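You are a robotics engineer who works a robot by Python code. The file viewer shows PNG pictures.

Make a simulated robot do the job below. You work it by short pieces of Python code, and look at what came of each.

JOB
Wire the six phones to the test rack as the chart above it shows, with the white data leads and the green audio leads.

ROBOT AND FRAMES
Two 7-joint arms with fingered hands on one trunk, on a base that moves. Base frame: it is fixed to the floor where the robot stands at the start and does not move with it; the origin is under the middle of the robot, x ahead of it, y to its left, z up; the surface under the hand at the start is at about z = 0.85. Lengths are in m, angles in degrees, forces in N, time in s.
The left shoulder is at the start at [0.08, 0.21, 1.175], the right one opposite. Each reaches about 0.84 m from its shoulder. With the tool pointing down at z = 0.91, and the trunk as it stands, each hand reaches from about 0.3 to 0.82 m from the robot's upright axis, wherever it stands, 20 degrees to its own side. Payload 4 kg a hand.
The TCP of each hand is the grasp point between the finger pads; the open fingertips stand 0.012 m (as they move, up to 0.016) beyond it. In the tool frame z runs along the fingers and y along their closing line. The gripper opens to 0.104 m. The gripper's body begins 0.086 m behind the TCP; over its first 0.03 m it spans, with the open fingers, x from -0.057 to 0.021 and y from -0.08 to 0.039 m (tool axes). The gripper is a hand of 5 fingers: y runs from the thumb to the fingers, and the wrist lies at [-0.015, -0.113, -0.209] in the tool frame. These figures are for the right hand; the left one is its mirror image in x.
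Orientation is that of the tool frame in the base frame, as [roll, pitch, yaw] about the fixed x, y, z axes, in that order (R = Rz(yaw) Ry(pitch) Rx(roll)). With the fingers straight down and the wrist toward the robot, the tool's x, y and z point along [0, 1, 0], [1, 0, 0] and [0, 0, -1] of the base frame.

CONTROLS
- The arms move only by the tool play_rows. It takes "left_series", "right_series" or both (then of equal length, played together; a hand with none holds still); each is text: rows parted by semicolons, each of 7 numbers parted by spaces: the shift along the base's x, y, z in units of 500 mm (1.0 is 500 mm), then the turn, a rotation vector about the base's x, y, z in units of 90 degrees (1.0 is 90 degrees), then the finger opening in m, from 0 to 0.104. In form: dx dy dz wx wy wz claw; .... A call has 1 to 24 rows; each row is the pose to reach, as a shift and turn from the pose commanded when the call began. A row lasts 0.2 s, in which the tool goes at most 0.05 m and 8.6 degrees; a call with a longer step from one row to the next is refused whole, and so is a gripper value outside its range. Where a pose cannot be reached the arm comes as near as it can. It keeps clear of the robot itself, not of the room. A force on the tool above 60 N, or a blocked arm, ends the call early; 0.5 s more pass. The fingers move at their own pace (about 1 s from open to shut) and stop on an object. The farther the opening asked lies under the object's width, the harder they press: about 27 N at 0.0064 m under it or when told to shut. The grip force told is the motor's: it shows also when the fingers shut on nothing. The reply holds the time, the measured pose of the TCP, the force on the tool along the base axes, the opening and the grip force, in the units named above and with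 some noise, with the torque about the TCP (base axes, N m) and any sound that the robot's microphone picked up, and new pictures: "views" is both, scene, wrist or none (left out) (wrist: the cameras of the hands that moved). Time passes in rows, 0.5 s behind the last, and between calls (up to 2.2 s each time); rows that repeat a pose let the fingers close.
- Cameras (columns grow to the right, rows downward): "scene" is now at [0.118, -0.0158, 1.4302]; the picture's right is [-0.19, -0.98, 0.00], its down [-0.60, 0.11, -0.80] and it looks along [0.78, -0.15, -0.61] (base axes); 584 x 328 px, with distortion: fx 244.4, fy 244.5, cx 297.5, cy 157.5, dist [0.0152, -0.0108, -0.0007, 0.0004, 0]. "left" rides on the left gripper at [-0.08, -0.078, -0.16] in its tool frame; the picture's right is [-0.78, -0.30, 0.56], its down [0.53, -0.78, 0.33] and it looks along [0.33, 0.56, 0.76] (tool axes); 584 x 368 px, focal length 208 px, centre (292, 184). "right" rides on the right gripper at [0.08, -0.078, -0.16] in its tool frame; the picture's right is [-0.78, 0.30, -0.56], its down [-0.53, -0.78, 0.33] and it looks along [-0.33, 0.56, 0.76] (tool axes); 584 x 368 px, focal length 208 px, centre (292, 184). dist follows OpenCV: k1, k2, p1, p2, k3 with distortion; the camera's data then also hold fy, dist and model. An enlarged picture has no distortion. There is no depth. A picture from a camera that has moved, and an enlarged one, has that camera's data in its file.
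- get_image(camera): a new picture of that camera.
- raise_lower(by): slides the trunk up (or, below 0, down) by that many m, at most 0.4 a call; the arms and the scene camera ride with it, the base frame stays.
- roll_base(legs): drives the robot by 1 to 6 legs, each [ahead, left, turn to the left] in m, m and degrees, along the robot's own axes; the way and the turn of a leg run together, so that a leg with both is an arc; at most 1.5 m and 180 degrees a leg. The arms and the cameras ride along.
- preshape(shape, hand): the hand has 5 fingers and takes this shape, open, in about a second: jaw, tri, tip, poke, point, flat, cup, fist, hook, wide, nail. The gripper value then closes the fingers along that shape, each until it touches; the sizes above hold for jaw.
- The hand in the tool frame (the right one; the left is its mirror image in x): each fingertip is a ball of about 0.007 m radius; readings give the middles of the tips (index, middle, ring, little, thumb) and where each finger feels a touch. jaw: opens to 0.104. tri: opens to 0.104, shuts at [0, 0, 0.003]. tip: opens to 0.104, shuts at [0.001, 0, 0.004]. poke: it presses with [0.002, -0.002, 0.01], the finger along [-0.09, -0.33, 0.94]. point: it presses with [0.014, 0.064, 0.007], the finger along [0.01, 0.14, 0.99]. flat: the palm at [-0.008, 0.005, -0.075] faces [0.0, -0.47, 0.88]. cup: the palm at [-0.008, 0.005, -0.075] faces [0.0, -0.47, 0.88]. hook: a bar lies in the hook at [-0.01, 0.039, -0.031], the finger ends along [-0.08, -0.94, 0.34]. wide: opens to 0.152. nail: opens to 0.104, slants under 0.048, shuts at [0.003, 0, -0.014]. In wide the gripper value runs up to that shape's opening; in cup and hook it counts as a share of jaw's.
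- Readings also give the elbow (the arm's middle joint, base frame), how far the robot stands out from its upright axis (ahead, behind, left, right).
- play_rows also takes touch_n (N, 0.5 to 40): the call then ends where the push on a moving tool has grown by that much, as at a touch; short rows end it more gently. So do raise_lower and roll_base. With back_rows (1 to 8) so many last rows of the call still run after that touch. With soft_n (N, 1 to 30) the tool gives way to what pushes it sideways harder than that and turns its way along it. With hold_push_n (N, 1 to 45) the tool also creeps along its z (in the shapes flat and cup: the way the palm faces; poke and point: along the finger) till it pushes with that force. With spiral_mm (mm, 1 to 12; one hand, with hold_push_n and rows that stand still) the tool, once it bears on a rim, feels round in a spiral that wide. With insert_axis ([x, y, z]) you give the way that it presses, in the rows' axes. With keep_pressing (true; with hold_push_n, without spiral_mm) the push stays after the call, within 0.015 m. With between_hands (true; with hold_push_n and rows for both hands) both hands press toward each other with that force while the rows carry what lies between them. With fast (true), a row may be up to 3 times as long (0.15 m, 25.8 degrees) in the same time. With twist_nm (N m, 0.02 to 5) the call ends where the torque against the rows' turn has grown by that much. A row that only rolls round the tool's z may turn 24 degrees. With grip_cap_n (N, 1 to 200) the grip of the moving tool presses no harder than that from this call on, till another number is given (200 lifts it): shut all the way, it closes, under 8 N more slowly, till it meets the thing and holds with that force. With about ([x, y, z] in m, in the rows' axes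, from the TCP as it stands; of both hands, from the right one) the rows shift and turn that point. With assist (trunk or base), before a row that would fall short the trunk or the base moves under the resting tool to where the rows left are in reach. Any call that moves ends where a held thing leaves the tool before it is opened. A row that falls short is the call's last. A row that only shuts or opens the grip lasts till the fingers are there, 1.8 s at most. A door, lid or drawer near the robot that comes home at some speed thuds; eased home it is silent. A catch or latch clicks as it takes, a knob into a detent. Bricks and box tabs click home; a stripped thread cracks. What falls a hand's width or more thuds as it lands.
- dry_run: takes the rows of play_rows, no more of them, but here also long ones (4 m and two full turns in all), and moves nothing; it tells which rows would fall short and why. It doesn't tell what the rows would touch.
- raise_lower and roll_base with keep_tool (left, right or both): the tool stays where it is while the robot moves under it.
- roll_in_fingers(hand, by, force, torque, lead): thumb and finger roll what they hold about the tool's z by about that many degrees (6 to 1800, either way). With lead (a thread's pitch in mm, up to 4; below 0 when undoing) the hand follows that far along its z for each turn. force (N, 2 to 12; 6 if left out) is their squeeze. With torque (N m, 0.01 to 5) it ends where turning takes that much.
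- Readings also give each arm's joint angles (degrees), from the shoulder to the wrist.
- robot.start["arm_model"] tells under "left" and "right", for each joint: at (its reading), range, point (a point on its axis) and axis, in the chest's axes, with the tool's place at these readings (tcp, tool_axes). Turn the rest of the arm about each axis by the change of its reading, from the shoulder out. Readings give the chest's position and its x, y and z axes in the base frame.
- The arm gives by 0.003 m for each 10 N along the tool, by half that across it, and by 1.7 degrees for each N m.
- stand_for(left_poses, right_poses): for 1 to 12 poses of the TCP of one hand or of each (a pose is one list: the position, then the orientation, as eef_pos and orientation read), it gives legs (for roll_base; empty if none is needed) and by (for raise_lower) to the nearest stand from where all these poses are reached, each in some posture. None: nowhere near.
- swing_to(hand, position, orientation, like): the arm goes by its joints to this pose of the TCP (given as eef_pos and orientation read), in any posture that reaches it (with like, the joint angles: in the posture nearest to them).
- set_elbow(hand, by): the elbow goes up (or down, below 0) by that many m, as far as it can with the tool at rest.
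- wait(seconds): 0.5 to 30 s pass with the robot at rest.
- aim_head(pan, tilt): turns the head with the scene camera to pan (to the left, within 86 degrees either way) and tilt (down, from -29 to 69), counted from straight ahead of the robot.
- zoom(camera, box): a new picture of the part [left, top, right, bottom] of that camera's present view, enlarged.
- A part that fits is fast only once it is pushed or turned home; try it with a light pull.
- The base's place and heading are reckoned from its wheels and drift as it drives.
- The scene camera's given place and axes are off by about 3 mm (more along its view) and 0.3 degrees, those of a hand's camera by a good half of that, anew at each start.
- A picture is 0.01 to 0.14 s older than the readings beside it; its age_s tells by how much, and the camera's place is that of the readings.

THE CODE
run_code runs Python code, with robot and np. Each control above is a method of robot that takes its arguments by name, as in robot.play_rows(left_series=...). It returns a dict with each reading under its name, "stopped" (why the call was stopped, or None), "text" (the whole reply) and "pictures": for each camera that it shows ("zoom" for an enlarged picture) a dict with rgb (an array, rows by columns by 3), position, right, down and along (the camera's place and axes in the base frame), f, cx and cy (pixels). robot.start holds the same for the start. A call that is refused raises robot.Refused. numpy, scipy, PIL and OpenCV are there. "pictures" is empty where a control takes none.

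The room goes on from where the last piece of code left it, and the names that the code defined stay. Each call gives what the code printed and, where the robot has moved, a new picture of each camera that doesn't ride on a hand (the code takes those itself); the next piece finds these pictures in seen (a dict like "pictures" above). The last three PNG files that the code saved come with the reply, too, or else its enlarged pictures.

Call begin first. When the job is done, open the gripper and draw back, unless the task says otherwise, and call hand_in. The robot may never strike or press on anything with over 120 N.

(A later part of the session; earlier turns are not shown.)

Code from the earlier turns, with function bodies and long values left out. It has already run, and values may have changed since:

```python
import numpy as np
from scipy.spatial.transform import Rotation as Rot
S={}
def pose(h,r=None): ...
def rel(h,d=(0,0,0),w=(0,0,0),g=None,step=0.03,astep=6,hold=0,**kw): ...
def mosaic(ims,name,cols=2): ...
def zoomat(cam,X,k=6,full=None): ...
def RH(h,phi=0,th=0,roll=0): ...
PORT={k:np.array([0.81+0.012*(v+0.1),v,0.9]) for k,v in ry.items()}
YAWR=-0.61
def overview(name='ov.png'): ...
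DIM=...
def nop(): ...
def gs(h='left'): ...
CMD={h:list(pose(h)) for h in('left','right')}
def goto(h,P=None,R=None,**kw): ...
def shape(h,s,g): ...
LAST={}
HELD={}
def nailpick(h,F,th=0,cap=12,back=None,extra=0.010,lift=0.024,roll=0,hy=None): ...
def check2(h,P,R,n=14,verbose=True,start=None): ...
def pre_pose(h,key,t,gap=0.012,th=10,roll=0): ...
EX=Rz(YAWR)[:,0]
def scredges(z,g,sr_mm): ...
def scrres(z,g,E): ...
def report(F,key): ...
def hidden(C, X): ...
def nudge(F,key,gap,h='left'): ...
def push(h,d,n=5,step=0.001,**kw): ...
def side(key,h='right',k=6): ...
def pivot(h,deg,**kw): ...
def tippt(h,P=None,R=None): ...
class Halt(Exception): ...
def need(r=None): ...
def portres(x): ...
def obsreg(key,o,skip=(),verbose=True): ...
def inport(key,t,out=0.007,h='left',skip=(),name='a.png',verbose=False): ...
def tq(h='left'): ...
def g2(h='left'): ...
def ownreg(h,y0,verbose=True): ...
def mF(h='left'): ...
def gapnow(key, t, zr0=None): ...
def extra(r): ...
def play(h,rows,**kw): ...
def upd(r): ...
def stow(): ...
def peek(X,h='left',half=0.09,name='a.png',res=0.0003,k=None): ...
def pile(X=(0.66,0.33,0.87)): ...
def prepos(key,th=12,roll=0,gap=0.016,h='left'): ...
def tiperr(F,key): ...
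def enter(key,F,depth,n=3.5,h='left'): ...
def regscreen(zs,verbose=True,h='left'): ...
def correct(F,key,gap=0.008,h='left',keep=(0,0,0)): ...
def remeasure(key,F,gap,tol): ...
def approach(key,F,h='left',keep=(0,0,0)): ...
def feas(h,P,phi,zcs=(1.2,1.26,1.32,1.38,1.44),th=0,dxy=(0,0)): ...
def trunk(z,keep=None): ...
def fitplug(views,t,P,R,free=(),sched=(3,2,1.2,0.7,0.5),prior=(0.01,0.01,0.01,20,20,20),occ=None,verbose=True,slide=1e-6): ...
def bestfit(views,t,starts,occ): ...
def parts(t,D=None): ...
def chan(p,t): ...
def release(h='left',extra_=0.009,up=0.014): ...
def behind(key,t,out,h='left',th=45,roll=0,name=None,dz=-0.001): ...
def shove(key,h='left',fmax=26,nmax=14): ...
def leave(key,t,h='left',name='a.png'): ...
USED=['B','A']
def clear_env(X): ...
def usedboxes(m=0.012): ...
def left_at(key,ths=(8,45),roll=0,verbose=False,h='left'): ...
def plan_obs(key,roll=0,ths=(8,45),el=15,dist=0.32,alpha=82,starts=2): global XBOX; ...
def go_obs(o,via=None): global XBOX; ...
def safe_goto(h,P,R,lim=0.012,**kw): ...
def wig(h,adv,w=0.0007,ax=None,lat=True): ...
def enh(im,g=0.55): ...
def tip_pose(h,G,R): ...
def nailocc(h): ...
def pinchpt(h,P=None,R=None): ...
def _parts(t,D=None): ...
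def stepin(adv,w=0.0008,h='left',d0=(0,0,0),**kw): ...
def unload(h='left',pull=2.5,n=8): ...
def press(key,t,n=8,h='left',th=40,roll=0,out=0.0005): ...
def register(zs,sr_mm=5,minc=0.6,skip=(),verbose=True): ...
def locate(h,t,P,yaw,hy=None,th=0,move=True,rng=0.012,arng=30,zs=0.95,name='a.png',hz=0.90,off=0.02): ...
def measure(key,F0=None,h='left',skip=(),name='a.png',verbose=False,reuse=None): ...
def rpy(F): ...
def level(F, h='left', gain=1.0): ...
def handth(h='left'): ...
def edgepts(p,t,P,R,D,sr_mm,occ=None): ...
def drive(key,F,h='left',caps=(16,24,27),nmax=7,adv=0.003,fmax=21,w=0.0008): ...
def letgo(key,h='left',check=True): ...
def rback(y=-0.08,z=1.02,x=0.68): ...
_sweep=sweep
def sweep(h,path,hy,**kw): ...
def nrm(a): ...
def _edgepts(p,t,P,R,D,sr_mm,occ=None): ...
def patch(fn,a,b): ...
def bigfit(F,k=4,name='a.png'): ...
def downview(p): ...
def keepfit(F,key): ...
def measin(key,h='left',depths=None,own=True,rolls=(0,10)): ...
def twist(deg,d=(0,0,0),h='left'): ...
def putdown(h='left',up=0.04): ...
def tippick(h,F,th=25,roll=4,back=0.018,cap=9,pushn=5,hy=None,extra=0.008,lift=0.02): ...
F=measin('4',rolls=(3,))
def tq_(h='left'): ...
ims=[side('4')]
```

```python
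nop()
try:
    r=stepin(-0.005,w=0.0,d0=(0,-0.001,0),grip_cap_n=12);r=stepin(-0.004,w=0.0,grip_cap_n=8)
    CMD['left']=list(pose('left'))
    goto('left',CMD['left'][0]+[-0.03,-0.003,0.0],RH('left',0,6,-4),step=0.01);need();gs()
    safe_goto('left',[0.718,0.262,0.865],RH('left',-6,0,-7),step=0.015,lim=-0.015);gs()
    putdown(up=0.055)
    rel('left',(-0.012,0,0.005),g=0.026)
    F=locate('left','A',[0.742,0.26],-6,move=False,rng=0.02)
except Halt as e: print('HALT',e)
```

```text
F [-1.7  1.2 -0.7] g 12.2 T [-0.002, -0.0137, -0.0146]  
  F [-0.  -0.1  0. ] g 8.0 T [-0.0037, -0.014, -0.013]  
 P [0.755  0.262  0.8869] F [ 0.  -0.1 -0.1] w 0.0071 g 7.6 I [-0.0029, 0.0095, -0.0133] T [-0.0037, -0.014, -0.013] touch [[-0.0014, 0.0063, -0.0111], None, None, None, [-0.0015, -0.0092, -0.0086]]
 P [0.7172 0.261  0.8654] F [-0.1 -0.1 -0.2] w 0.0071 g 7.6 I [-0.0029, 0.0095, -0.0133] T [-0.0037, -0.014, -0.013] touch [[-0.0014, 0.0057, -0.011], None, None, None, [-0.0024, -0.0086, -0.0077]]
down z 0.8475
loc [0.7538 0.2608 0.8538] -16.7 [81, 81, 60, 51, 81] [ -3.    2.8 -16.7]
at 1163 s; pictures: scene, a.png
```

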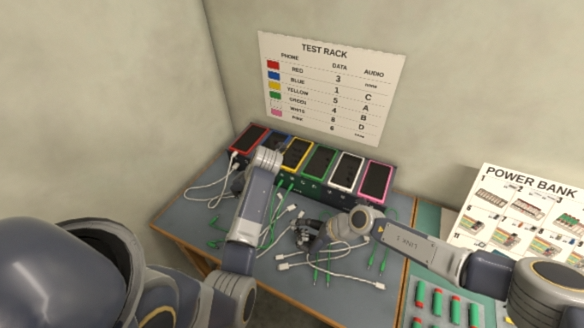

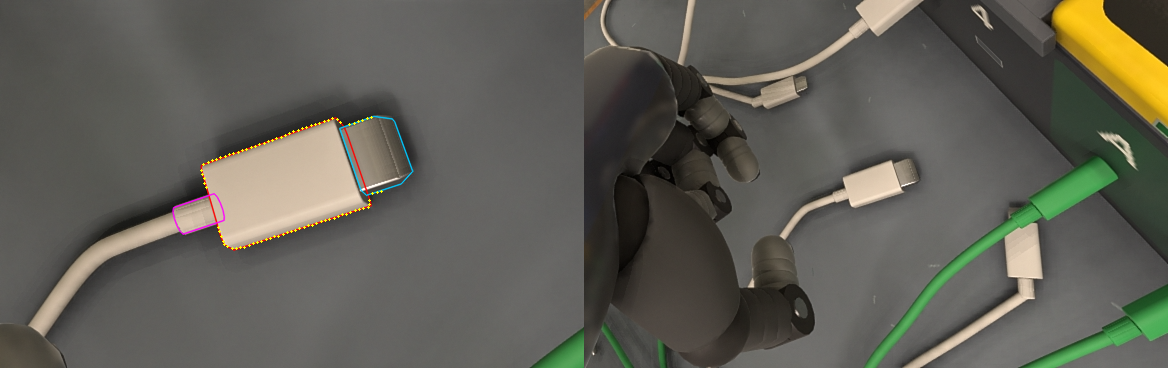

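```python
nop()
def hrpy(h='left'): return Rot.from_matrix(CMD[h][1]@RH(h,0,0).T).as_euler('xyz',degrees=True).round(1)
try:
    ok=nailpick('left',F,cap=7,back=0.0215,roll=3.5,hy=-12);ims=list(LAST['pk'])
    if ok:
        P,R=pre_pose('left','4','A',0.016,11,0)
        goto('left',P+[-0.012,0,-0.002],R,step=0.012);goto('left',P+[0,0,-0.004],R,step=0.012,hold=1);gs()
        F=measure('4',name=None);F=measure('4',F,name=None)
        correct(F,'4',0.0035,keep=(-1,-3,1.5));need();F=remeasure('4',F,0.0035,0.003)
        gs();print(hrpy());ims=LAST['fit']+ims
except Halt as e: print('HALT',e)
mosaic(ims,'a.png')
```

```text
P [0.7309 0.2663 0.8438] F [ 0.8 -0.7  2. ] w 0.0258 g 0.1 I [-0.0021, 0.0219, -0.0126] T [-0.002, -0.0207, -0.0151] touch [None, None, None, None, [0.0005, -0.0221, -0.0069]]
 P [0.7303 0.2671 0.8432] F [-0.5 -0.5  2.5] w 0.011 g 4.9 I [-0.0027, 0.0118, -0.0133] T [-0.0035, -0.0143, -0.0162] touch [[-0.0025, 0.0077, -0.012], None, None, None, [-0.0033, -0.01, -0.0128]]
 P [0.7305 0.2676 0.8664] F [0.9 0.4 0.3] w 0.0107 g 5.1 I [-0.0027, 0.0118, -0.0133] T [-0.0026, -0.0142, -0.0151] touch [[-0.0022, 0.007, -0.0108], None, None, None, [-0.0036, -0.0086, -0.0128]]
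 P [0.7302 0.2676 0.8661] F [ 0.1  0.3 -0.4] w 0.01 g 7.7 I [-0.0027, 0.0118, -0.0133] T [-0.0022, -0.0139, -0.0151] touch [[-0.0013, 0.0075, -0.0103], None, None, None, [-0.0028, -0.009, -0.0109]]
 P [0.7667 0.2666 0.883 ] F [-0.4 -0.1 -1.5] w 0.01 g 7.0 I [-0.0027, 0.0118, -0.0133] T [-0.0022, -0.0139, -0.0151] touch [[-0.001, 0.0079, -0.0105], None, None, None, [-0.0031, -0.0096, -0.0116]]
reg [ 1.5  0.7  0.9  0.9 -0.1 -0.4] C:0.02 greenC:0.02
  fit re 0 n [54, 84] [121, 121, 121] in 0.99 sl 0.7 pinch [-21.9  -0.3  -0.7]  tip-port mm [-15.05  -1.84  -0.74] rpy [-2.  -8.3 -2. ]
reg [ 1.5  0.7  0.9  0.9 -0.1 -0.4] C:0.03 greenC:0.02
  fit re 0 n [54, 84] [120, 119, 118] in 0.98 sl 0.7 pinch [-21.9  -0.3  -0.8]  tip-port mm [-15.06  -1.84  -0.73] rpy [-2.1 -8.3 -2. ]
reg [ 1.7  0.5  0.7  0.8  0.  -0.4] C:0.03 greenC:0.03
  fit re 1 n [54, 65] [104, 104, 104] in 1.00 sl 0.8 pinch [-23.   -0.9  -1.1]  tip-port mm [-4.06 -0.84  0.03] rpy [-0.8 -2.7  1.4]
 P [0.7757 0.2659 0.8864] F [ 0.6 -0.3 -0.2] w 0.01 g 6.9 I [-0.0027, 0.0118, -0.0133] T [-0.0022, -0.0139, -0.0151] touch [[-0.001, 0.0061, -0.0094], None, None, None, [-0.0031, -0.0086, -0.0098]]
[ 1.3 -5.8  2.8]
at 1174 s; pictures: scene, a.png
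```

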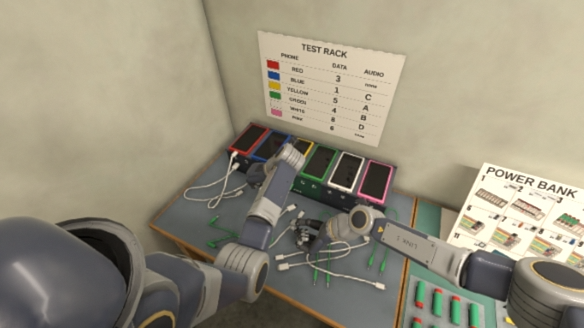

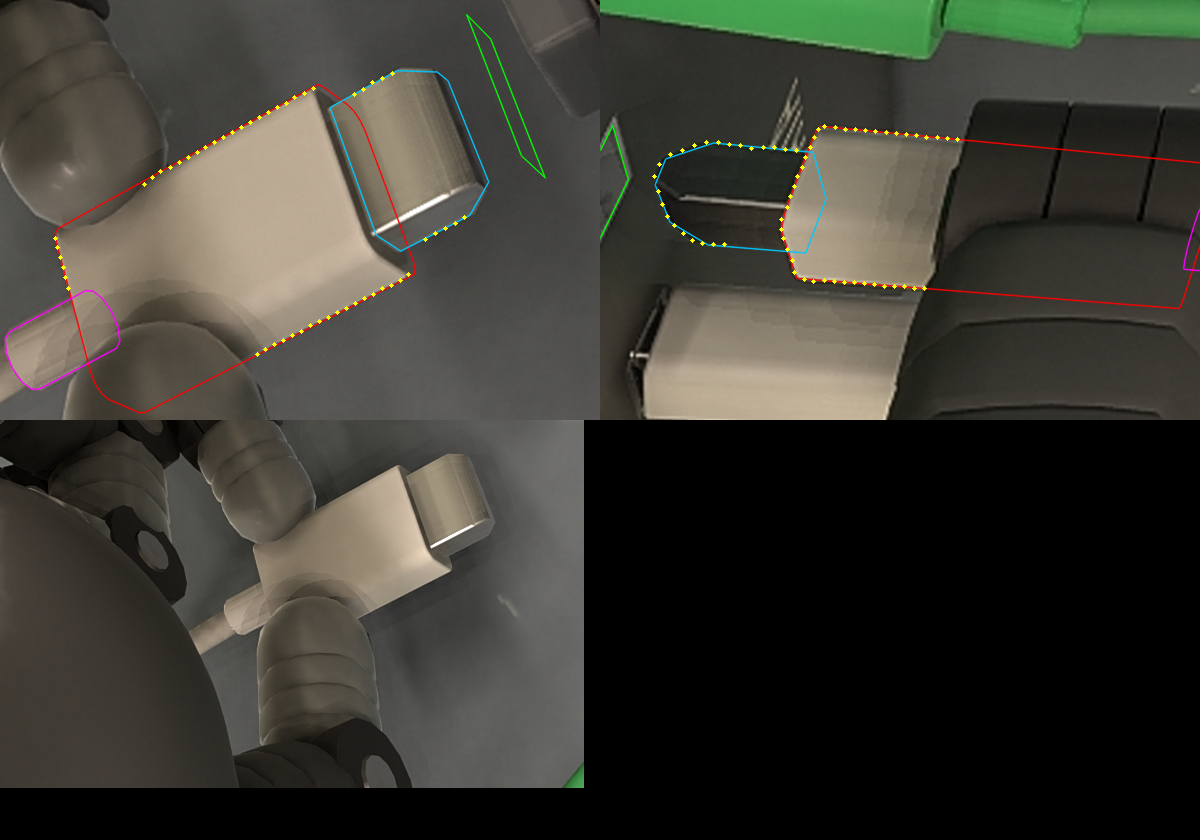

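```python
nop()
rel('left',(0.001,0.001,0))
r=push('left',0.009,n=3);g2()
r=stepin(0.0015,w=0.0007,d0=(0,0,0.0008))
F=measin('4',rolls=(0,),depths=(0.0025,0.0038));gs()
mosaic(LAST['fit']+[side('4')],'a.png')
```

```text
push stopped in row 9 (left hand): the force on the tool changed  [] P [0.7831 0.2664 0.8867] F [ 0.3 -1.2 -0.1] w 0.0099 g 7.0 I [-0.003, 0.0111, -0.0131] T [-0.0022, -0.0139, -0.0151] touch [[-0.0007, 0.0062, -0.0095], None, None, None, [-0.0001, -0.0092, -0.0109]]
 P [0.7831 0.2664 0.8867] F [ 0.3 -1.2 -0.1] T [-0.02 -0.04  0.02] w 0.0099 g 7.0 tI [-0.0007, 0.0062, -0.0095] tT [-0.0001, -0.0092, -0.0109] 
  F [-3.2 -0.8  0.3] g 7.0 T [-0.0006, -0.0144, -0.0151]  
reg [ 1.6  0.7  0.8  0.9 -0.1 -0.4] C:0.03 greenC:0.02
  in n [0, 42] [30, 24] sl 0.0 pinch [-22.   -4.5  -2.3]  tip-port mm [ 2.06 -0.21  2.55] rpy [10.2 -5.8 -1.8]
 P [0.7832 0.2669 0.8858] F [-3.2 -0.8  0.3] w 0.0086 g 7.0 I [-0.003, 0.0111, -0.0131] T [-0.0006, -0.0144, -0.0151] touch [[0.0006, 0.0065, -0.0075], None, None, None, [-0.0014, -0.0088, -0.0113]]
at 1179 s; pictures: scene, a.png
```

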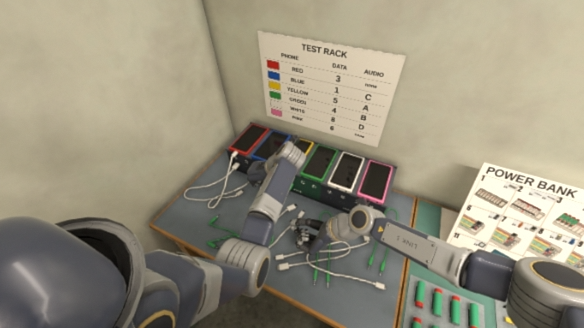

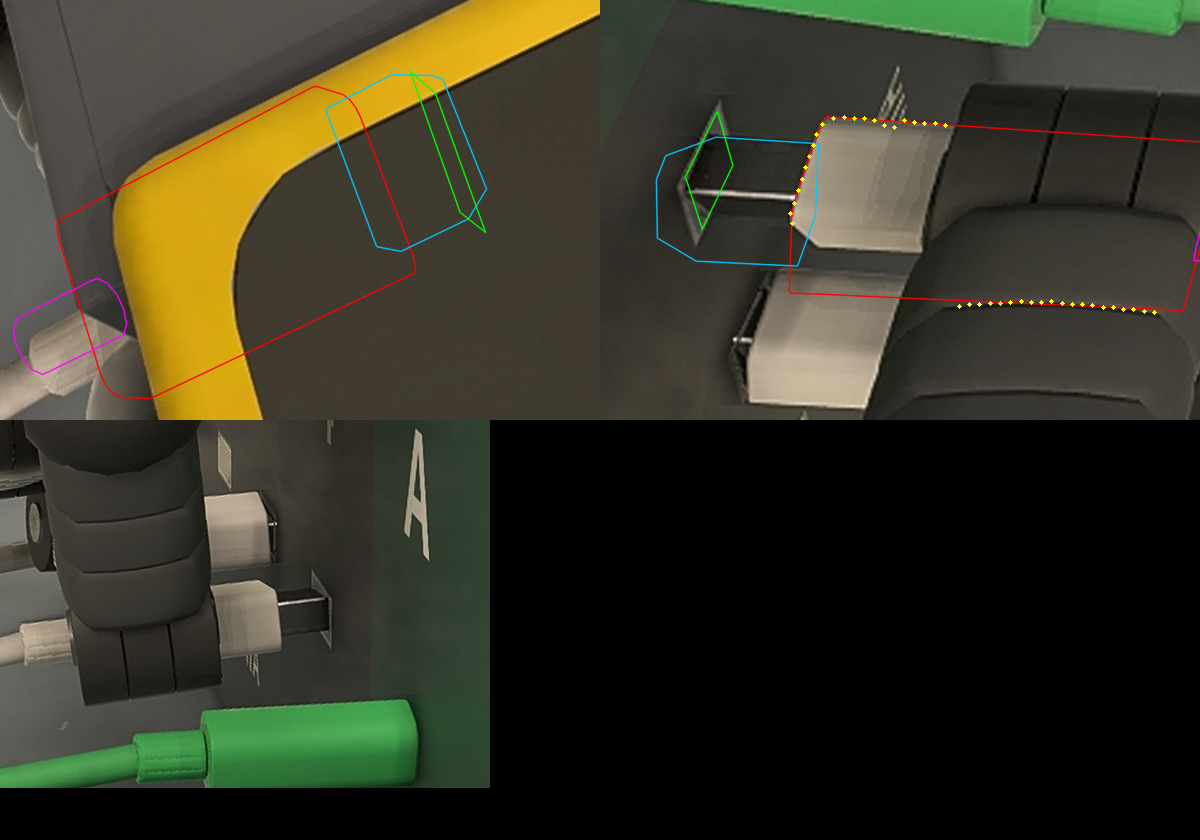

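```python
nop()
F=measin('4',rolls=(-8,-14),depths=(0.0022,))
r=twist(min(12,max(6,-rpy(F)[0])),(0.0005,0,0.0005));pivot('left',6);g2()
F=measin('4',rolls=(-6,0),depths=(0.0025,0.0038));gs();print(hrpy())
mosaic(LAST['fit']+[side('4')],'a.png')
```

```text
reg [ 1.6  0.7  0.8  0.9 -0.1 -0.4] C:0.03 greenC:0.02
  in n [0, 36] [32, 30] sl 0.0 pinch [-21.6  -2.2  -2.3]  tip-port mm [1.75 0.19 0.38] rpy [-10.3  -4.1   1.6]
  twist F [-2.4 -0.2  0.1] 
 P [0.7862 0.2679 0.8891] F [-2.  -0.3 -1.6] T [-0.01  0.03 -0.07] w 0.0087 g 6.9 tI [-0.0002, 0.0065, -0.0085] tT [-0.0039, -0.0088, -0.0117] 
reg [ 1.6  0.6  0.8  0.9 -0.  -0.4] C:0.03 greenC:0.02
  in n [3, 40] [36, 36, 36] sl 0.6 pinch [-21.1  -1.4   0.3]  tip-port mm [2.56 0.4  0.28] rpy [-4.7 -3.4  2.4]
 P [0.7862 0.2679 0.8891] F [-2.  -0.3 -1.6] w 0.0087 g 6.9 I [-0.003, 0.0111, -0.0131] T [-0.0018, -0.0144, -0.014] touch [[-0.0002, 0.0065, -0.0085], None, None, None, [-0.0039, -0.0088, -0.0117]]
[ 11.4 -12.2   2. ]
at 1181 s; pictures: scene, a.png
```

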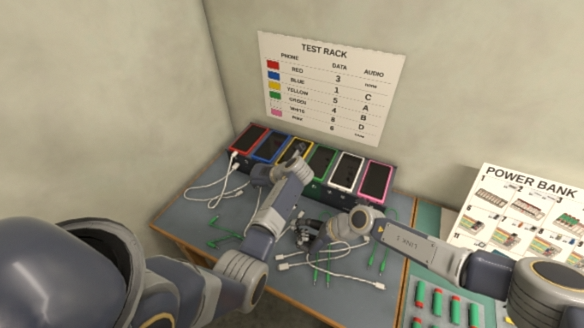

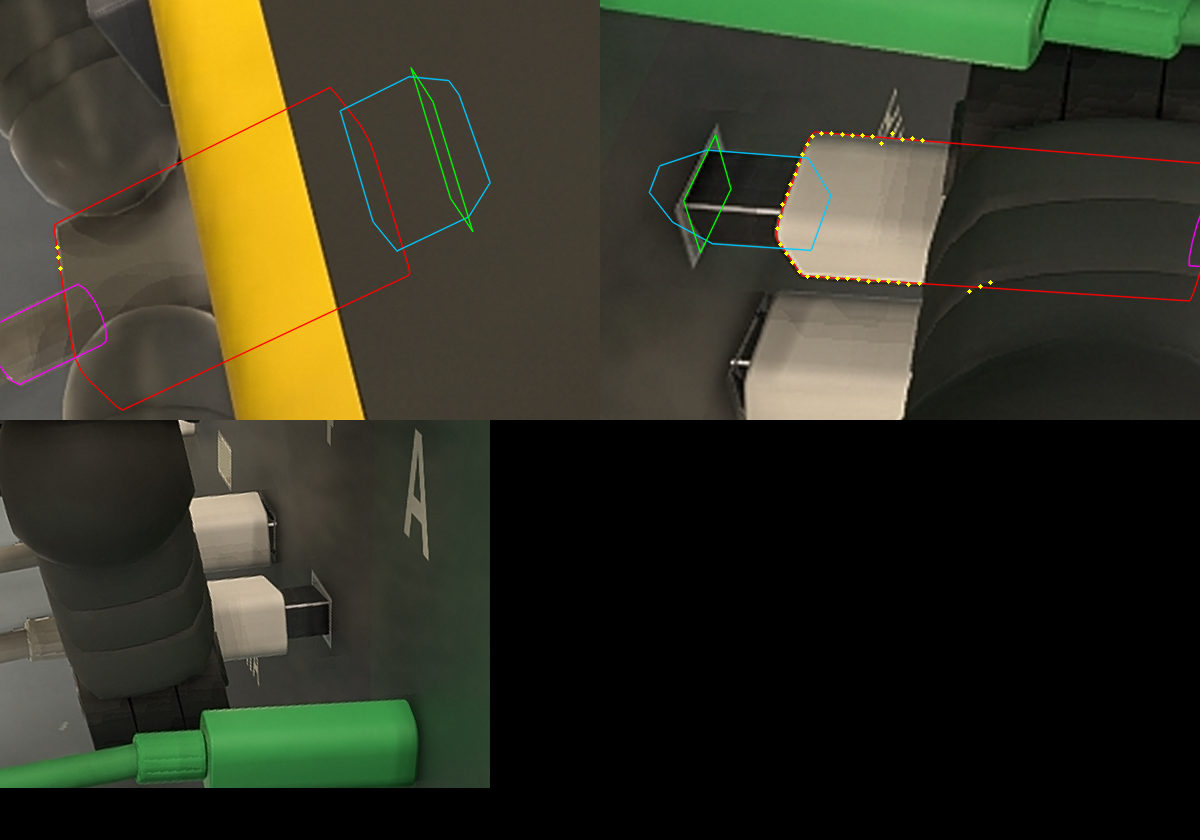

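```python
nop()
r=twist(4.5,(0.0008,0,-0.0003));print(S['left_joint angles'])
ims=[]
for i in range(3):
    r=stepin(0.003,w=0.0007,grip_cap_n=[15,24,27][i]);ims.append(side('4'));print(tq_())
    if r.get('heard') or np.abs(mF()[1:]).max()>4: break
F=measin('4',rolls=(0,));gs()
mosaic(LAST['fit']+ims[-2:],'a.png')
```

```text
twist F [-3.6 -1.8 -0.6] 
[1.0, 31.0, -0.9, 53.4, -53.8, -79.7, 105.1]
  F [-2.1 -2.7 -0.2] g 14.9 T [-0.0034, -0.0142, -0.0155]  
[ 0.02  0.01 -0.09]
  F [-7.7 -3.4  0.1] g 24.2 T [-0.0021, -0.0138, -0.014]  
[ 0.11 -0.07 -0.13]
  F [-10.5  -2.2   0.7] g 26.8 T [-0.0009, -0.0135, -0.0149]  
[ 0.05 -0.13 -0.09]
reg [ 1.8  0.   0.8  0.7  0.1 -0.5] C:0.02 greenC:0.02
  in n [0, 34] [31, 30, 23] sl 0.0 pinch [-16.8  -0.9   0. ]  tip-port mm [4.91 0.25 0.16] rpy [-0.5 -5.   2.4]
 P [0.7923 0.2691 0.8877] F [-10.5  -2.2   0.7] w 0.0068 g 26.8 I [-0.0042, 0.0098, -0.0126] T [-0.0009, -0.0135, -0.0149] touch [[-0.0006, 0.0053, -0.0093], None, None, None, [-0.002, -0.0097, -0.0103]]
at 1186 s; pictures: scene, a.png
```

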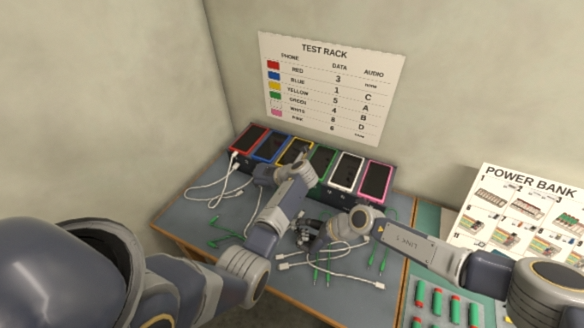

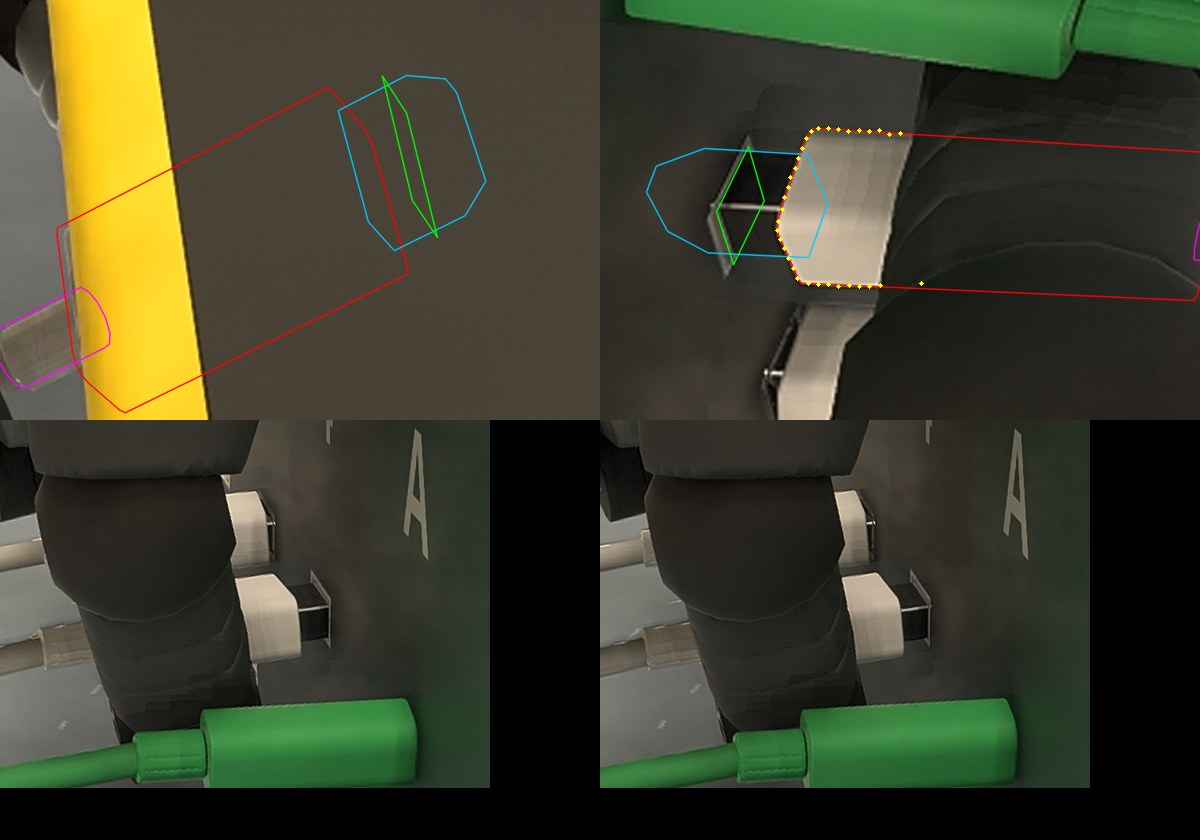

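```python
nop()
ims=[]
for i in range(4):
    r=stepin(0.0025,w=0.0008,d0=(0,-0.0003,0.0003) if i==0 else (0,0,0));ims.append(side('4'));print(tq_())
    if r.get('heard') or np.abs(mF()[1:]).max()>4.5 or -mF()[0]>20: break
gs();mosaic(ims[-2:],'a.png')
```

```text
F [-12.1  -3.4   1.1] g 26.6 T [-0.0016, -0.0141, -0.015]  
[ 0.07 -0.14 -0.09]
   >> ['heard: snap']
  F [-10.9  -2.7   1.2] g 27.3 T [-0.0021, -0.0142, -0.0153] snap 
[ 0.06 -0.14 -0.12]
 P [0.7957 0.2669 0.8881] F [-10.9  -2.7   1.2] w 0.0064 g 27.3 I [-0.0026, 0.0106, -0.0134] T [-0.0021, -0.0142, -0.0153] touch [[-0.001, 0.0069, -0.0087], None, None, None, [-0.0016, -0.009, -0.0109]]
at 1189 s; pictures: scene, a.png
```

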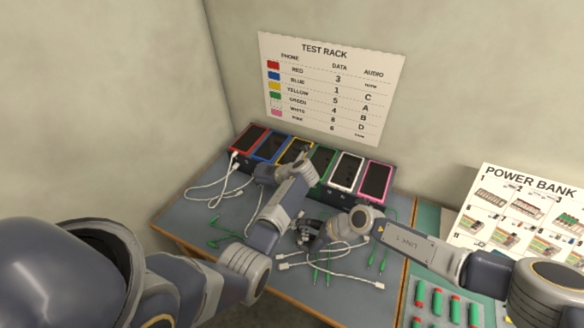

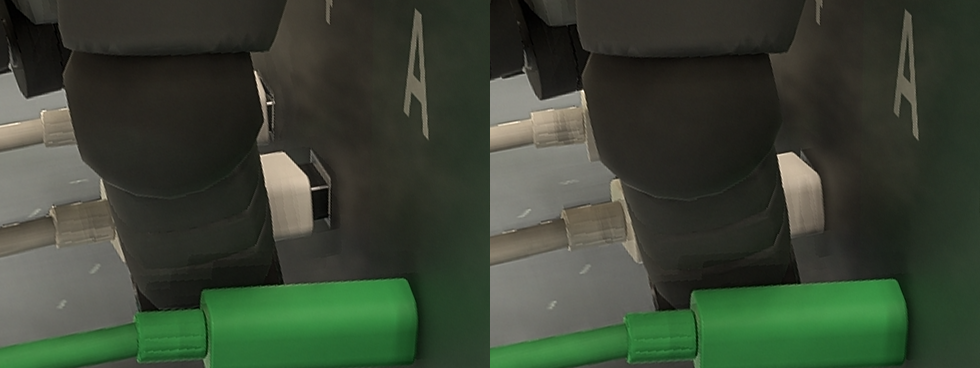

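```python
nop()
r=stepin(-0.004,w=0,d0=(0,-0.001,0),grip_cap_n=4)
rel('left',g=0.0165,hold=1);CMD['left']=list(pose('left'));HELD.pop('left');USED.append('4')
twist(-7,(0,0,0.003));rel('left',(-0.001,0,0.012),step=0.004);g2();rel('left',(-0.022,0,0.028),step=0.015)
goto('left',CMD['left'][0]+[-0.01,0.01,0],RH('left',0,32,0),hold=1)
Fp=inport('4','A',0.0005,name=None);ims=bigfit(Fp,name=None)
Fp=inport('3','A',0.001,name=None);ims+=bigfit(Fp,name=None)
mosaic(ims,'a.png')
```

```text
F [-2.9 -1.3  0.5] g 3.8 T [-0.003, -0.0135, -0.0147]  
  twist F [-0.1  0.1 -0. ] 
 P [0.7957 0.2676 0.9025] F [ 0.3 -0.3  0.5] T [ 0.01 -0.02  0.03] w 0.017 g 0.0 tI None tT None 
reg [ 1.6 -1.  -1.1 -0.   1.1 -0.3] C:0.04 greenC:0.05
  inport 4: face-port mm [-0.33 -0.4   0.41] rpy [-4.7 -2.6  2.6] n [96, 96] [158, 157, 153] off [ 0.2 -4.9 -2.6]
reg [ 1.6 -1.1 -0.9 -1.2  0.   0.1] yellowC:0.02 greenC:0.02
  inport 3: face-port mm [-0.38  0.06  0.05] rpy [-3.  -4.8 -3.8] n [95, 94] [171, 171, 170] off [ 0.2 -5.2 -2.5]
at 1197 s; pictures: scene, a.png
```

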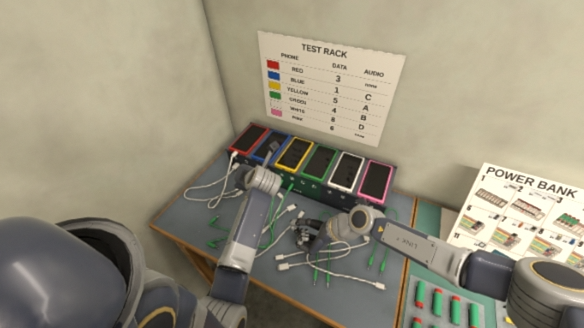

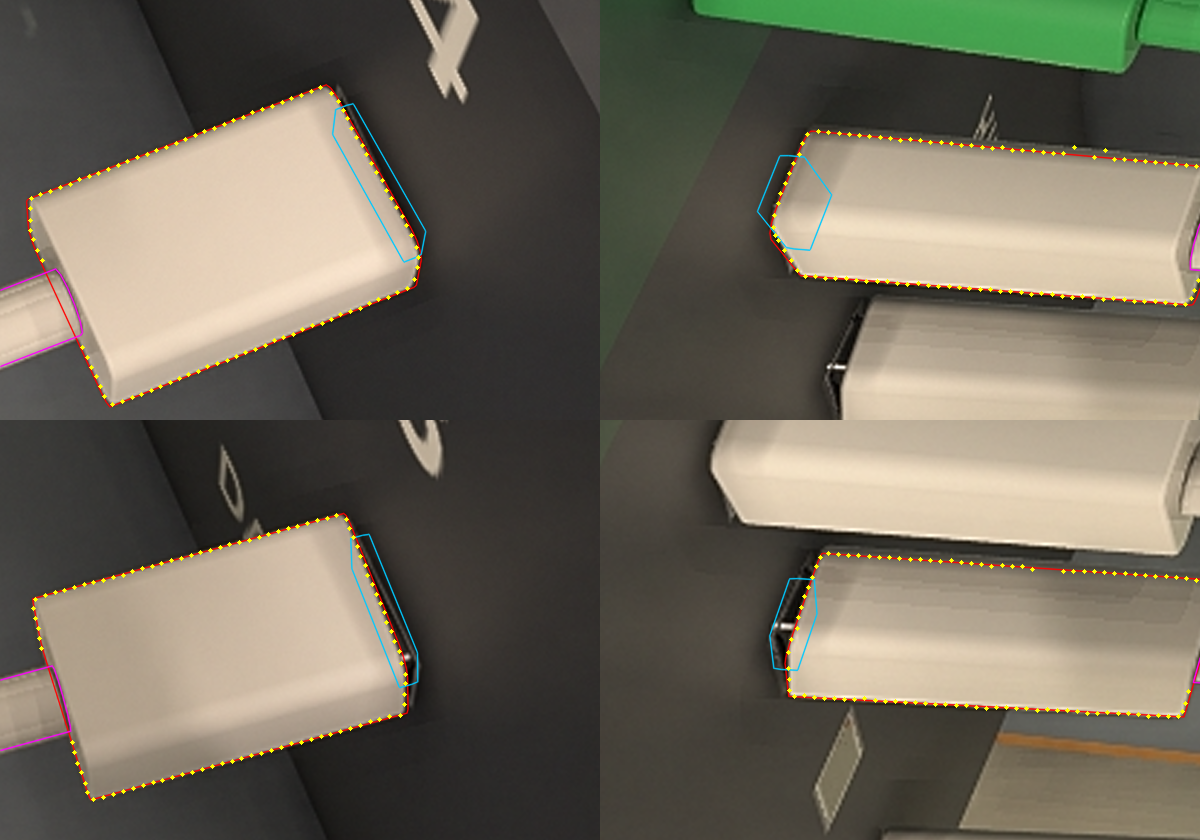

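```python
nop()
def reseat(key,t,Fp=None,h='left',th=38,roll=0,n=8,cap=16,back=None):
    D=DIM[t];back=back or D['L']-0.007
    rel(h,g=D['w']+0.008,grip_cap_n=cap);shape(h,'tip',D['w']+0.008);R=RH(h,YAWR,th,roll)
    G=PORT[key]-EX*(back+0.008)+[0,0.003,0.024]
    W,_=check2(h,tip_pose(h,G,R),R,verbose=False)
    if W[0]>0.002 or W[3]<0.01: print(W);raise Halt('reseat')
    goto(h,tip_pose(h,G,R),R,step=0.015,hold=1);need()
    Fp=inport(key,t,0.001,h=h,name=None)
    if Fp['score']<40 or np.abs(Fp['d'][1:]).max()>0.002 or np.abs(Fp['off']).max()>0.007: bigfit(Fp);raise Halt('inport fit')
    G=Fp['P']-Fp['R'][:,0]*back;G0=Fp['P']-EX*back;G0[1:]=(PORT[key]-EX*back)[1:]
    goto(h,tip_pose(h,G-Fp['off']+[-0.002,0,0.01],R),R,step=0.008);goto(h,tip_pose(h,G-Fp['off'],R),R,step=0.004);need()
    rel(h,g=0,hold=2,grip_cap_n=cap);gs(h);snap=False
    for i in range(8):
        r=stepin(0.002,w=0.0005,h=h,d0=(G0-G)*0.8 if i==0 else (0,0,0));snap|=bool(r.get('heard'))
        if -mF(h)@EX>n: break
    stepin(-min(0.005,max(0,-mF(h)@EX-3)*0.0006),w=0,h=h)
    rel(h,g=D['w']+0.008,hold=1);CMD[h]=list(pose(h));rel(h,(-0.003,0,0.01),step=0.005);rel(h,(-0.008,0,0.016),step=0.01,hold=1)
    Fp=inport(key,t,0.0005,h=h,name=None);bigfit(Fp);return Fp
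try: Fp=reseat('3','A')
except Halt as e: print('HALT',e)
```

```text
reg [ 1.7 -1.1 -1.  -0.9  0.   0.2] yellowC:0.07 yellowJ:0.08 greenC:0.02
reg [ 0.5 -3.4 -0.7 -2.3 -0.   1.9] blueJ:0.03 redJ:0.07 blueJ:0.04
  inport 3: face-port mm [-0.47 -0.15  0.14] rpy [-3.  -4.8 -3.7] n [71, 95] [149, 149, 149] off [ 2.  -3.3 -2.7]
 P [0.788  0.3118 0.9003] F [-0.3  0.   0.2] w 0.0117 g 16.1 I [-0.0013, 0.0124, 0.0048] T [-0.0001, -0.0137, 0.003] touch [[-0.0003, 0.008, 0.0041], None, None, None, [-0.0004, -0.0083, 0.0028]]
  F [-3.4 -0.3  0.1] g 15.9 T [-0.0001, -0.0137, 0.003]  
  F [-5.5 -0.1  0. ] g 16.1 T [-0.0004, -0.0127, 0.0019]  
  F [-8.7 -0.4  0.8] g 15.9 T [-0.0004, -0.0127, 0.0019]  
  F [-4.3 -0.8  0. ] g 15.9 T [-0.0005, -0.0132, 0.0031]  
reg [ 1.5 -1.2 -1.  -0.5  0.   0.2] yellowC:0.08 yellowJ:0.08 greenC:0.01
  inport 3: face-port mm [-0.04 -0.26  0.51] rpy [-5.3 -1.1 -1.1] n [78, 93] [145, 144, 144] off [-3.2 -2.6 -1.2]
at 1215 s; pictures: scene, a.png
```

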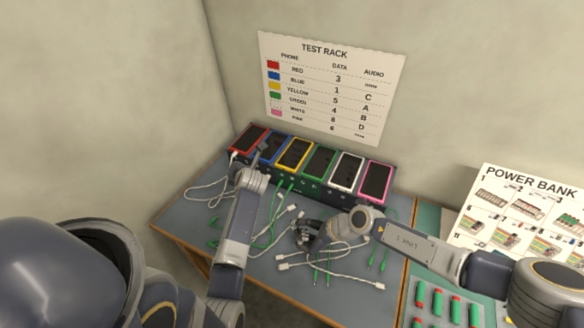

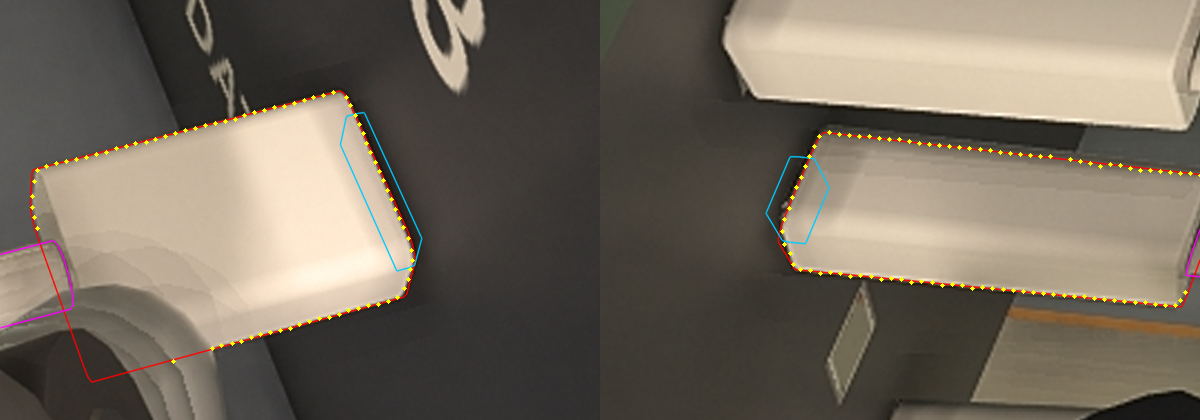

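```python
nop()
rback(-0.12,1.03);rel('left',(-0.02,0,0.03));stow();zs=overview()
```

```text
at 1224 s; pictures: scene, ov.png
```

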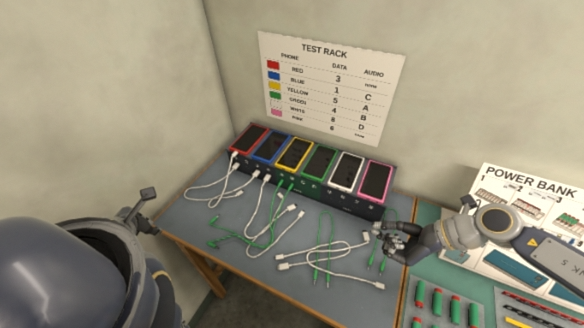

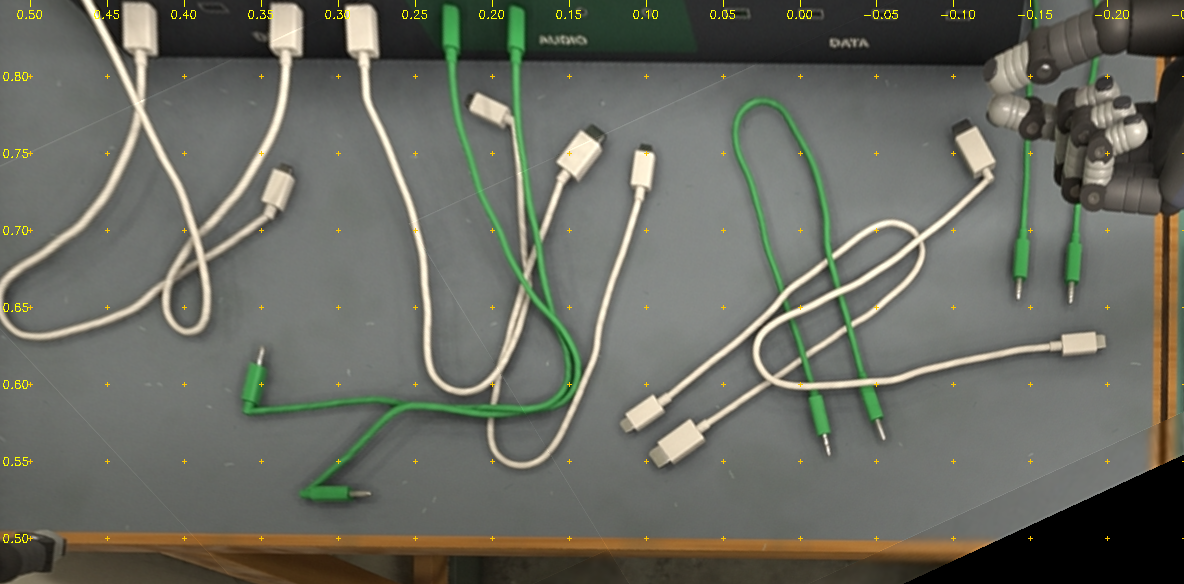

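```python
nop()
try:
    safe_goto('left',[0.60,0.42,0.99],RH('left',-50,5))
    rel('left',g=0.002,grip_cap_n=4)
    _sweep('left',[(0.672,0.445),(0.62,0.447),(0.56,0.445),(0.512,0.44)],-50)
    rel('left',(0,0,0.03))
    im=peek([0.60,0.42],half=0.10)
except Halt as e: print('HALT',e)
```

```text
touch z 0.8627
 P [0.5149 0.4373 0.8621] F [ 2.7 -0.7  1.2] w 0.0001 g 3.8 I [-0.0022, 0.0042, 0.0043] T [0.0, -0.007, 0.0022] touch [None, None, None, None, None]
at 1242 s; pictures: scene, a.png
```

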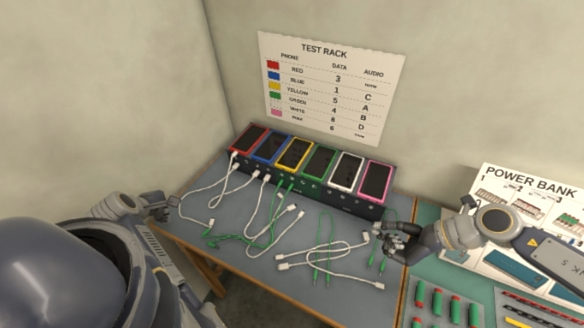

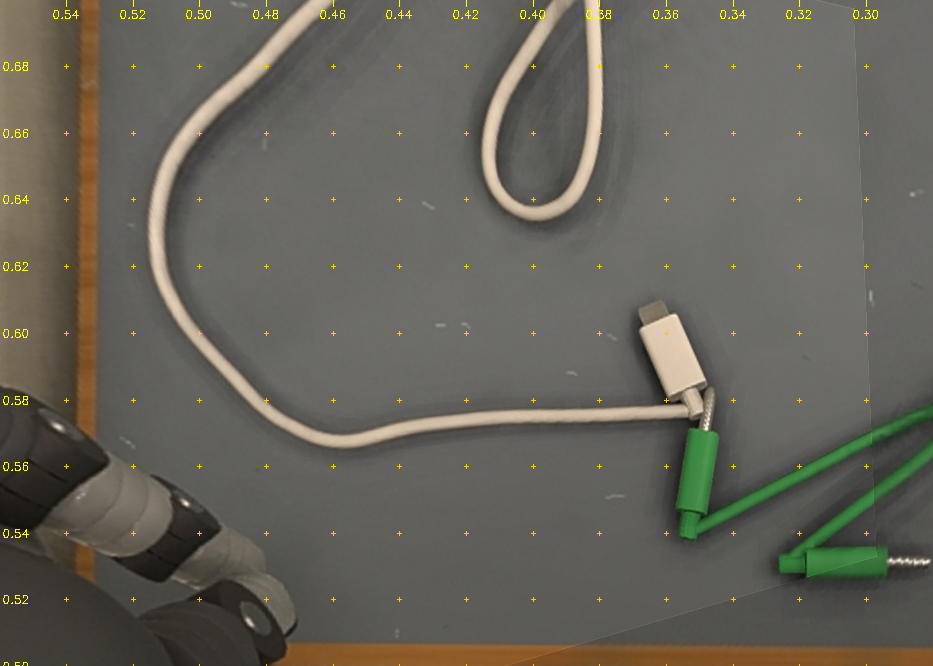

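```python
nop()
try:
    _sweep('left',[(0.606,0.394),(0.605,0.375),(0.602,0.359)],-10)
    shape('left','nail',0.0224)
    F=locate('left','C',[0.603,0.342],-15,hz=0.905,off=0.012,arng=45,zs=0.92)
except Halt as e: print('HALT',e)
```

```text
touch z 0.8626
 P [0.6032 0.3604 0.863 ] F [-0.3  0.2 -0.2] w 0.0001 g 3.6 I [-0.0022, 0.0042, 0.0043] T [0.0, -0.007, 0.0022] touch [None, None, None, None, None]
loc [0.596  0.3443 0.853 ] -15.2 [54, 54, 23, 19, 55] [ -0.8  -0.3 -15.2]
at 1256 s; pictures: scene, a.png
```

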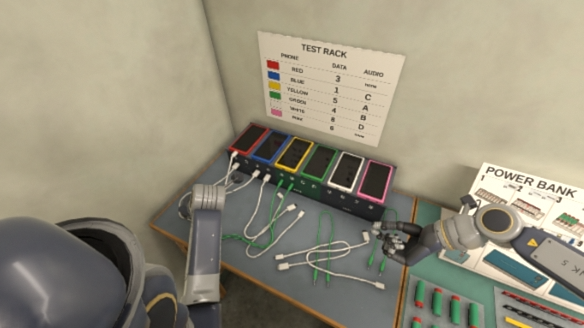

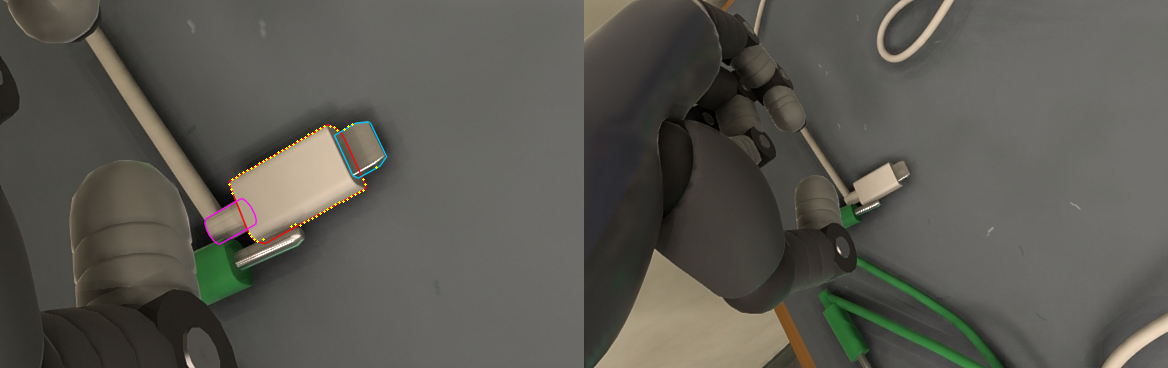

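```python
nop()
try:
    sweep('left',[(0.553,0.376),(0.575,0.375),(0.597,0.372)],-10,zs=0.91)
    shape('left','nail',0.0224)
    F=locate('left','C',[0.63,0.345],-10,hz=0.905,off=0.012,arng=45,zs=0.92,rng=0.018)
except Halt as e: print('HALT',e)
```

```text
touch z 0.8627
 P [0.5955 0.3701 0.8623] F [-0.3 -0.2  3.1] w 0.0 g 3.7 I [-0.0017, 0.0035, 0.0041] T [0.0024, -0.0068, 0.0029] touch [None, None, None, None, None]
loc [0.6378 0.3303 0.853 ] -35.9 [61, 48, 43, 34, 61] [ -3.3  -0.4 -35.9]
at 1273 s; pictures: scene, a.png
```

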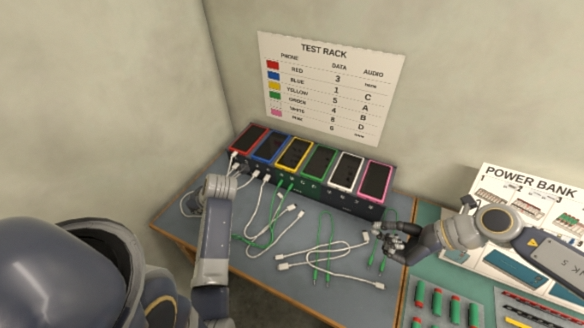

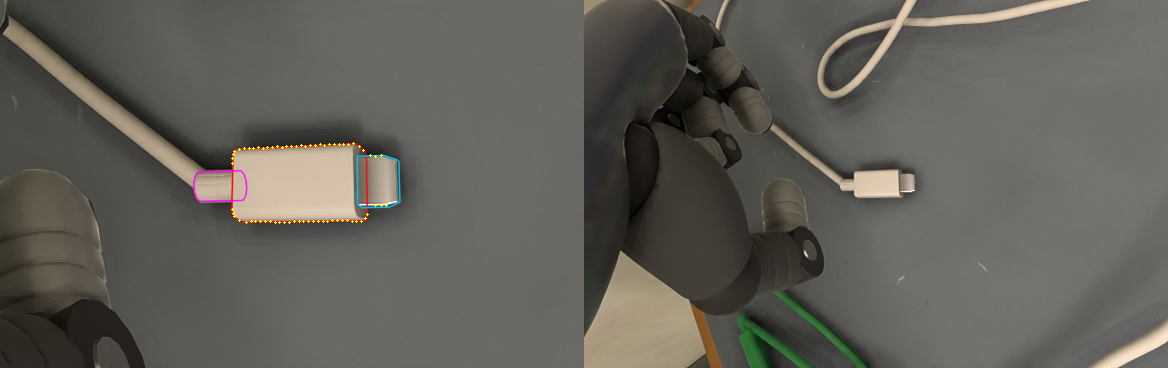

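```python
nop()
def seat(key,h='left',caps=(14,20,24),nmax=8,fmax=19,rollmax=24):
    t=HELD[h]['t'];ls=DIM[t]['ls'];full={'A':0.0033,'C':0.0028,'J':0}[t];snap=False;ims=[];F=None;r0=0;k=0;d=0.002
    for i in range(nmax):
        F_=mF(h);f=-F_@EX;d0=np.zeros(3);d0[1]=np.clip((F_[1]+0.6)*0.0005,-0.001,0.001)
        if F is not None:
            a=rpy(F);d0[2]=np.clip(level(F,h,0.5)[2],-0.001,0.001) if abs(F_[2])<2.5 else np.clip(F_[2]*0.0003,-0.001,0.001)
            if d<full and abs(a[0])>2.5 and t!='J':
                if f>7.5: stepin(-(f-5.5)*0.0006,w=0,h=h)
                da=float(np.clip(-a[0],-rollmax-hrpy(h)[0],rollmax-hrpy(h)[0]))
                if abs(da)>1: twist(da,d0,h);d0=np.zeros(3);r0=a[0]+da
                f=-mF(h)@EX
        r=stepin(0.0028 if f<11 else (0.002 if f<fmax else 0),w=0.0007,h=h,d0=d0,grip_cap_n=caps[min(k,len(caps)-1)]);k+=1;snap|=bool(r.get('heard'))
        ims=[side(key,'right' if h=='left' else 'left')]+ims
        F=measin(key,h,depths=sorted({min(d+x,ls) for x in(0,0.002,0.004)}) if not snap else (ls,),rolls=(r0-5,r0+6) if d<full else (0,));d=float(np.clip(tiperr(F,key)[0],0.001,ls));r0=float(np.clip(rpy(F)[0],-10,10))
        if snap or r['stopped'] or np.abs(mF(h)[1:]).max()>5 or abs(rpy(F)[1])>10: break
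    gs(h);print('snap',snap,hrpy(h));mosaic(LAST['fit']+ims[:2],'a.png');return snap
try:
    ok=nailpick('left',F,cap=8,back=0.0175);ims=list(LAST['pk'])
    if ok:
        safe_goto('left',[0.63,0.335,0.93],RH('left',-30,3),step=0.02)
        safe_goto('left',[0.70,0.30,0.955],RH('left',0,6),step=0.025);gs()
        o=plan_obs('blueC',roll=-15,ths=(5,30),el=14,dist=0.34);go_obs(o)
        prepos('blueC',7,0,gap=0.018);gs()
        F=measure('blueC',verbose=True,name=None);ims=LAST['fit']+ims
except Halt as e: print('HALT',e)
mosaic(ims,'a.png')
```

```text
P [0.62   0.3406 0.8438] F [0.  0.  2.6] w 0.023 g 0.0 I [-0.0018, 0.0179, -0.0137] T [-0.0028, -0.019, -0.0146] touch [[-0.0064, 0.0145, -0.007], None, None, None, None]
 P [0.6204 0.3419 0.8439] F [0.6 0.3 3.2] w 0.0084 g 5.0 I [-0.0037, 0.0094, -0.0144] T [-0.0032, -0.0127, -0.0161] touch [[-0.004, 0.0086, -0.0089], None, None, None, [-0.0025, -0.0081, -0.0125]]
 P [0.621  0.3419 0.8647] F [ 0.5 -1.3  0. ] w 0.0068 g 5.4 I [-0.0039, 0.0089, -0.0142] T [-0.0022, -0.0129, -0.0151] touch [[-0.0022, 0.0041, -0.0114], None, None, None, [-0.0006, -0.007, -0.0086]]
 P [0.6209 0.3419 0.8647] F [-0.2  0.1  0.2] w 0.0058 g 7.8 I [-0.0039, 0.0089, -0.0142] T [-0.0025, -0.0128, -0.0137] touch [[-0.0006, 0.0042, -0.0101], None, None, None, [-0.0006, -0.0068, -0.0083]]
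 P [0.6992 0.2983 0.9532] F [-0.6 -0.3 -0.5] w 0.0062 g 7.9 I [-0.0039, 0.0089, -0.0142] T [-0.0026, -0.0118, -0.0153] touch [[-0.0008, 0.0033, -0.0094], None, None, None, [0.0007, -0.0074, -0.009]]
cost 0.1 a 82 e 14 D 0.34 uv [ 40. 217.] cl 0.061 sl 0.121 m 46 cam [ 0.755 -0.034  1.045] P [0.632 0.098 0.97 ] q [   2.   66. -101.   60.  -57.   46.  -57.]
 P [0.7697 0.2958 0.9508] F [-0.3 -0.2  0.2] w 0.0045 g 8.1 I [-0.0038, 0.009, -0.0132] T [-0.0025, -0.0116, -0.0141] touch [[-0.0023, 0.0039, -0.0112], None, None, None, [-0.0004, -0.0069, -0.0086]]
registration failed 0
regscreen [-0.8 -3.5 -2.1  2.5  3.4  1.4] [11, 36, 80, 79] [199, 197, 149]
  fit re 0 n [43, 71] [94, 92, 92] in 0.96 sl 2.1 pinch [-19.   -1.8  -0.9]  tip-port mm [-18.03  -2.38  -3.45] rpy [16.   3.8  0.2]
at 1290 s; pictures: scene, a.png
```

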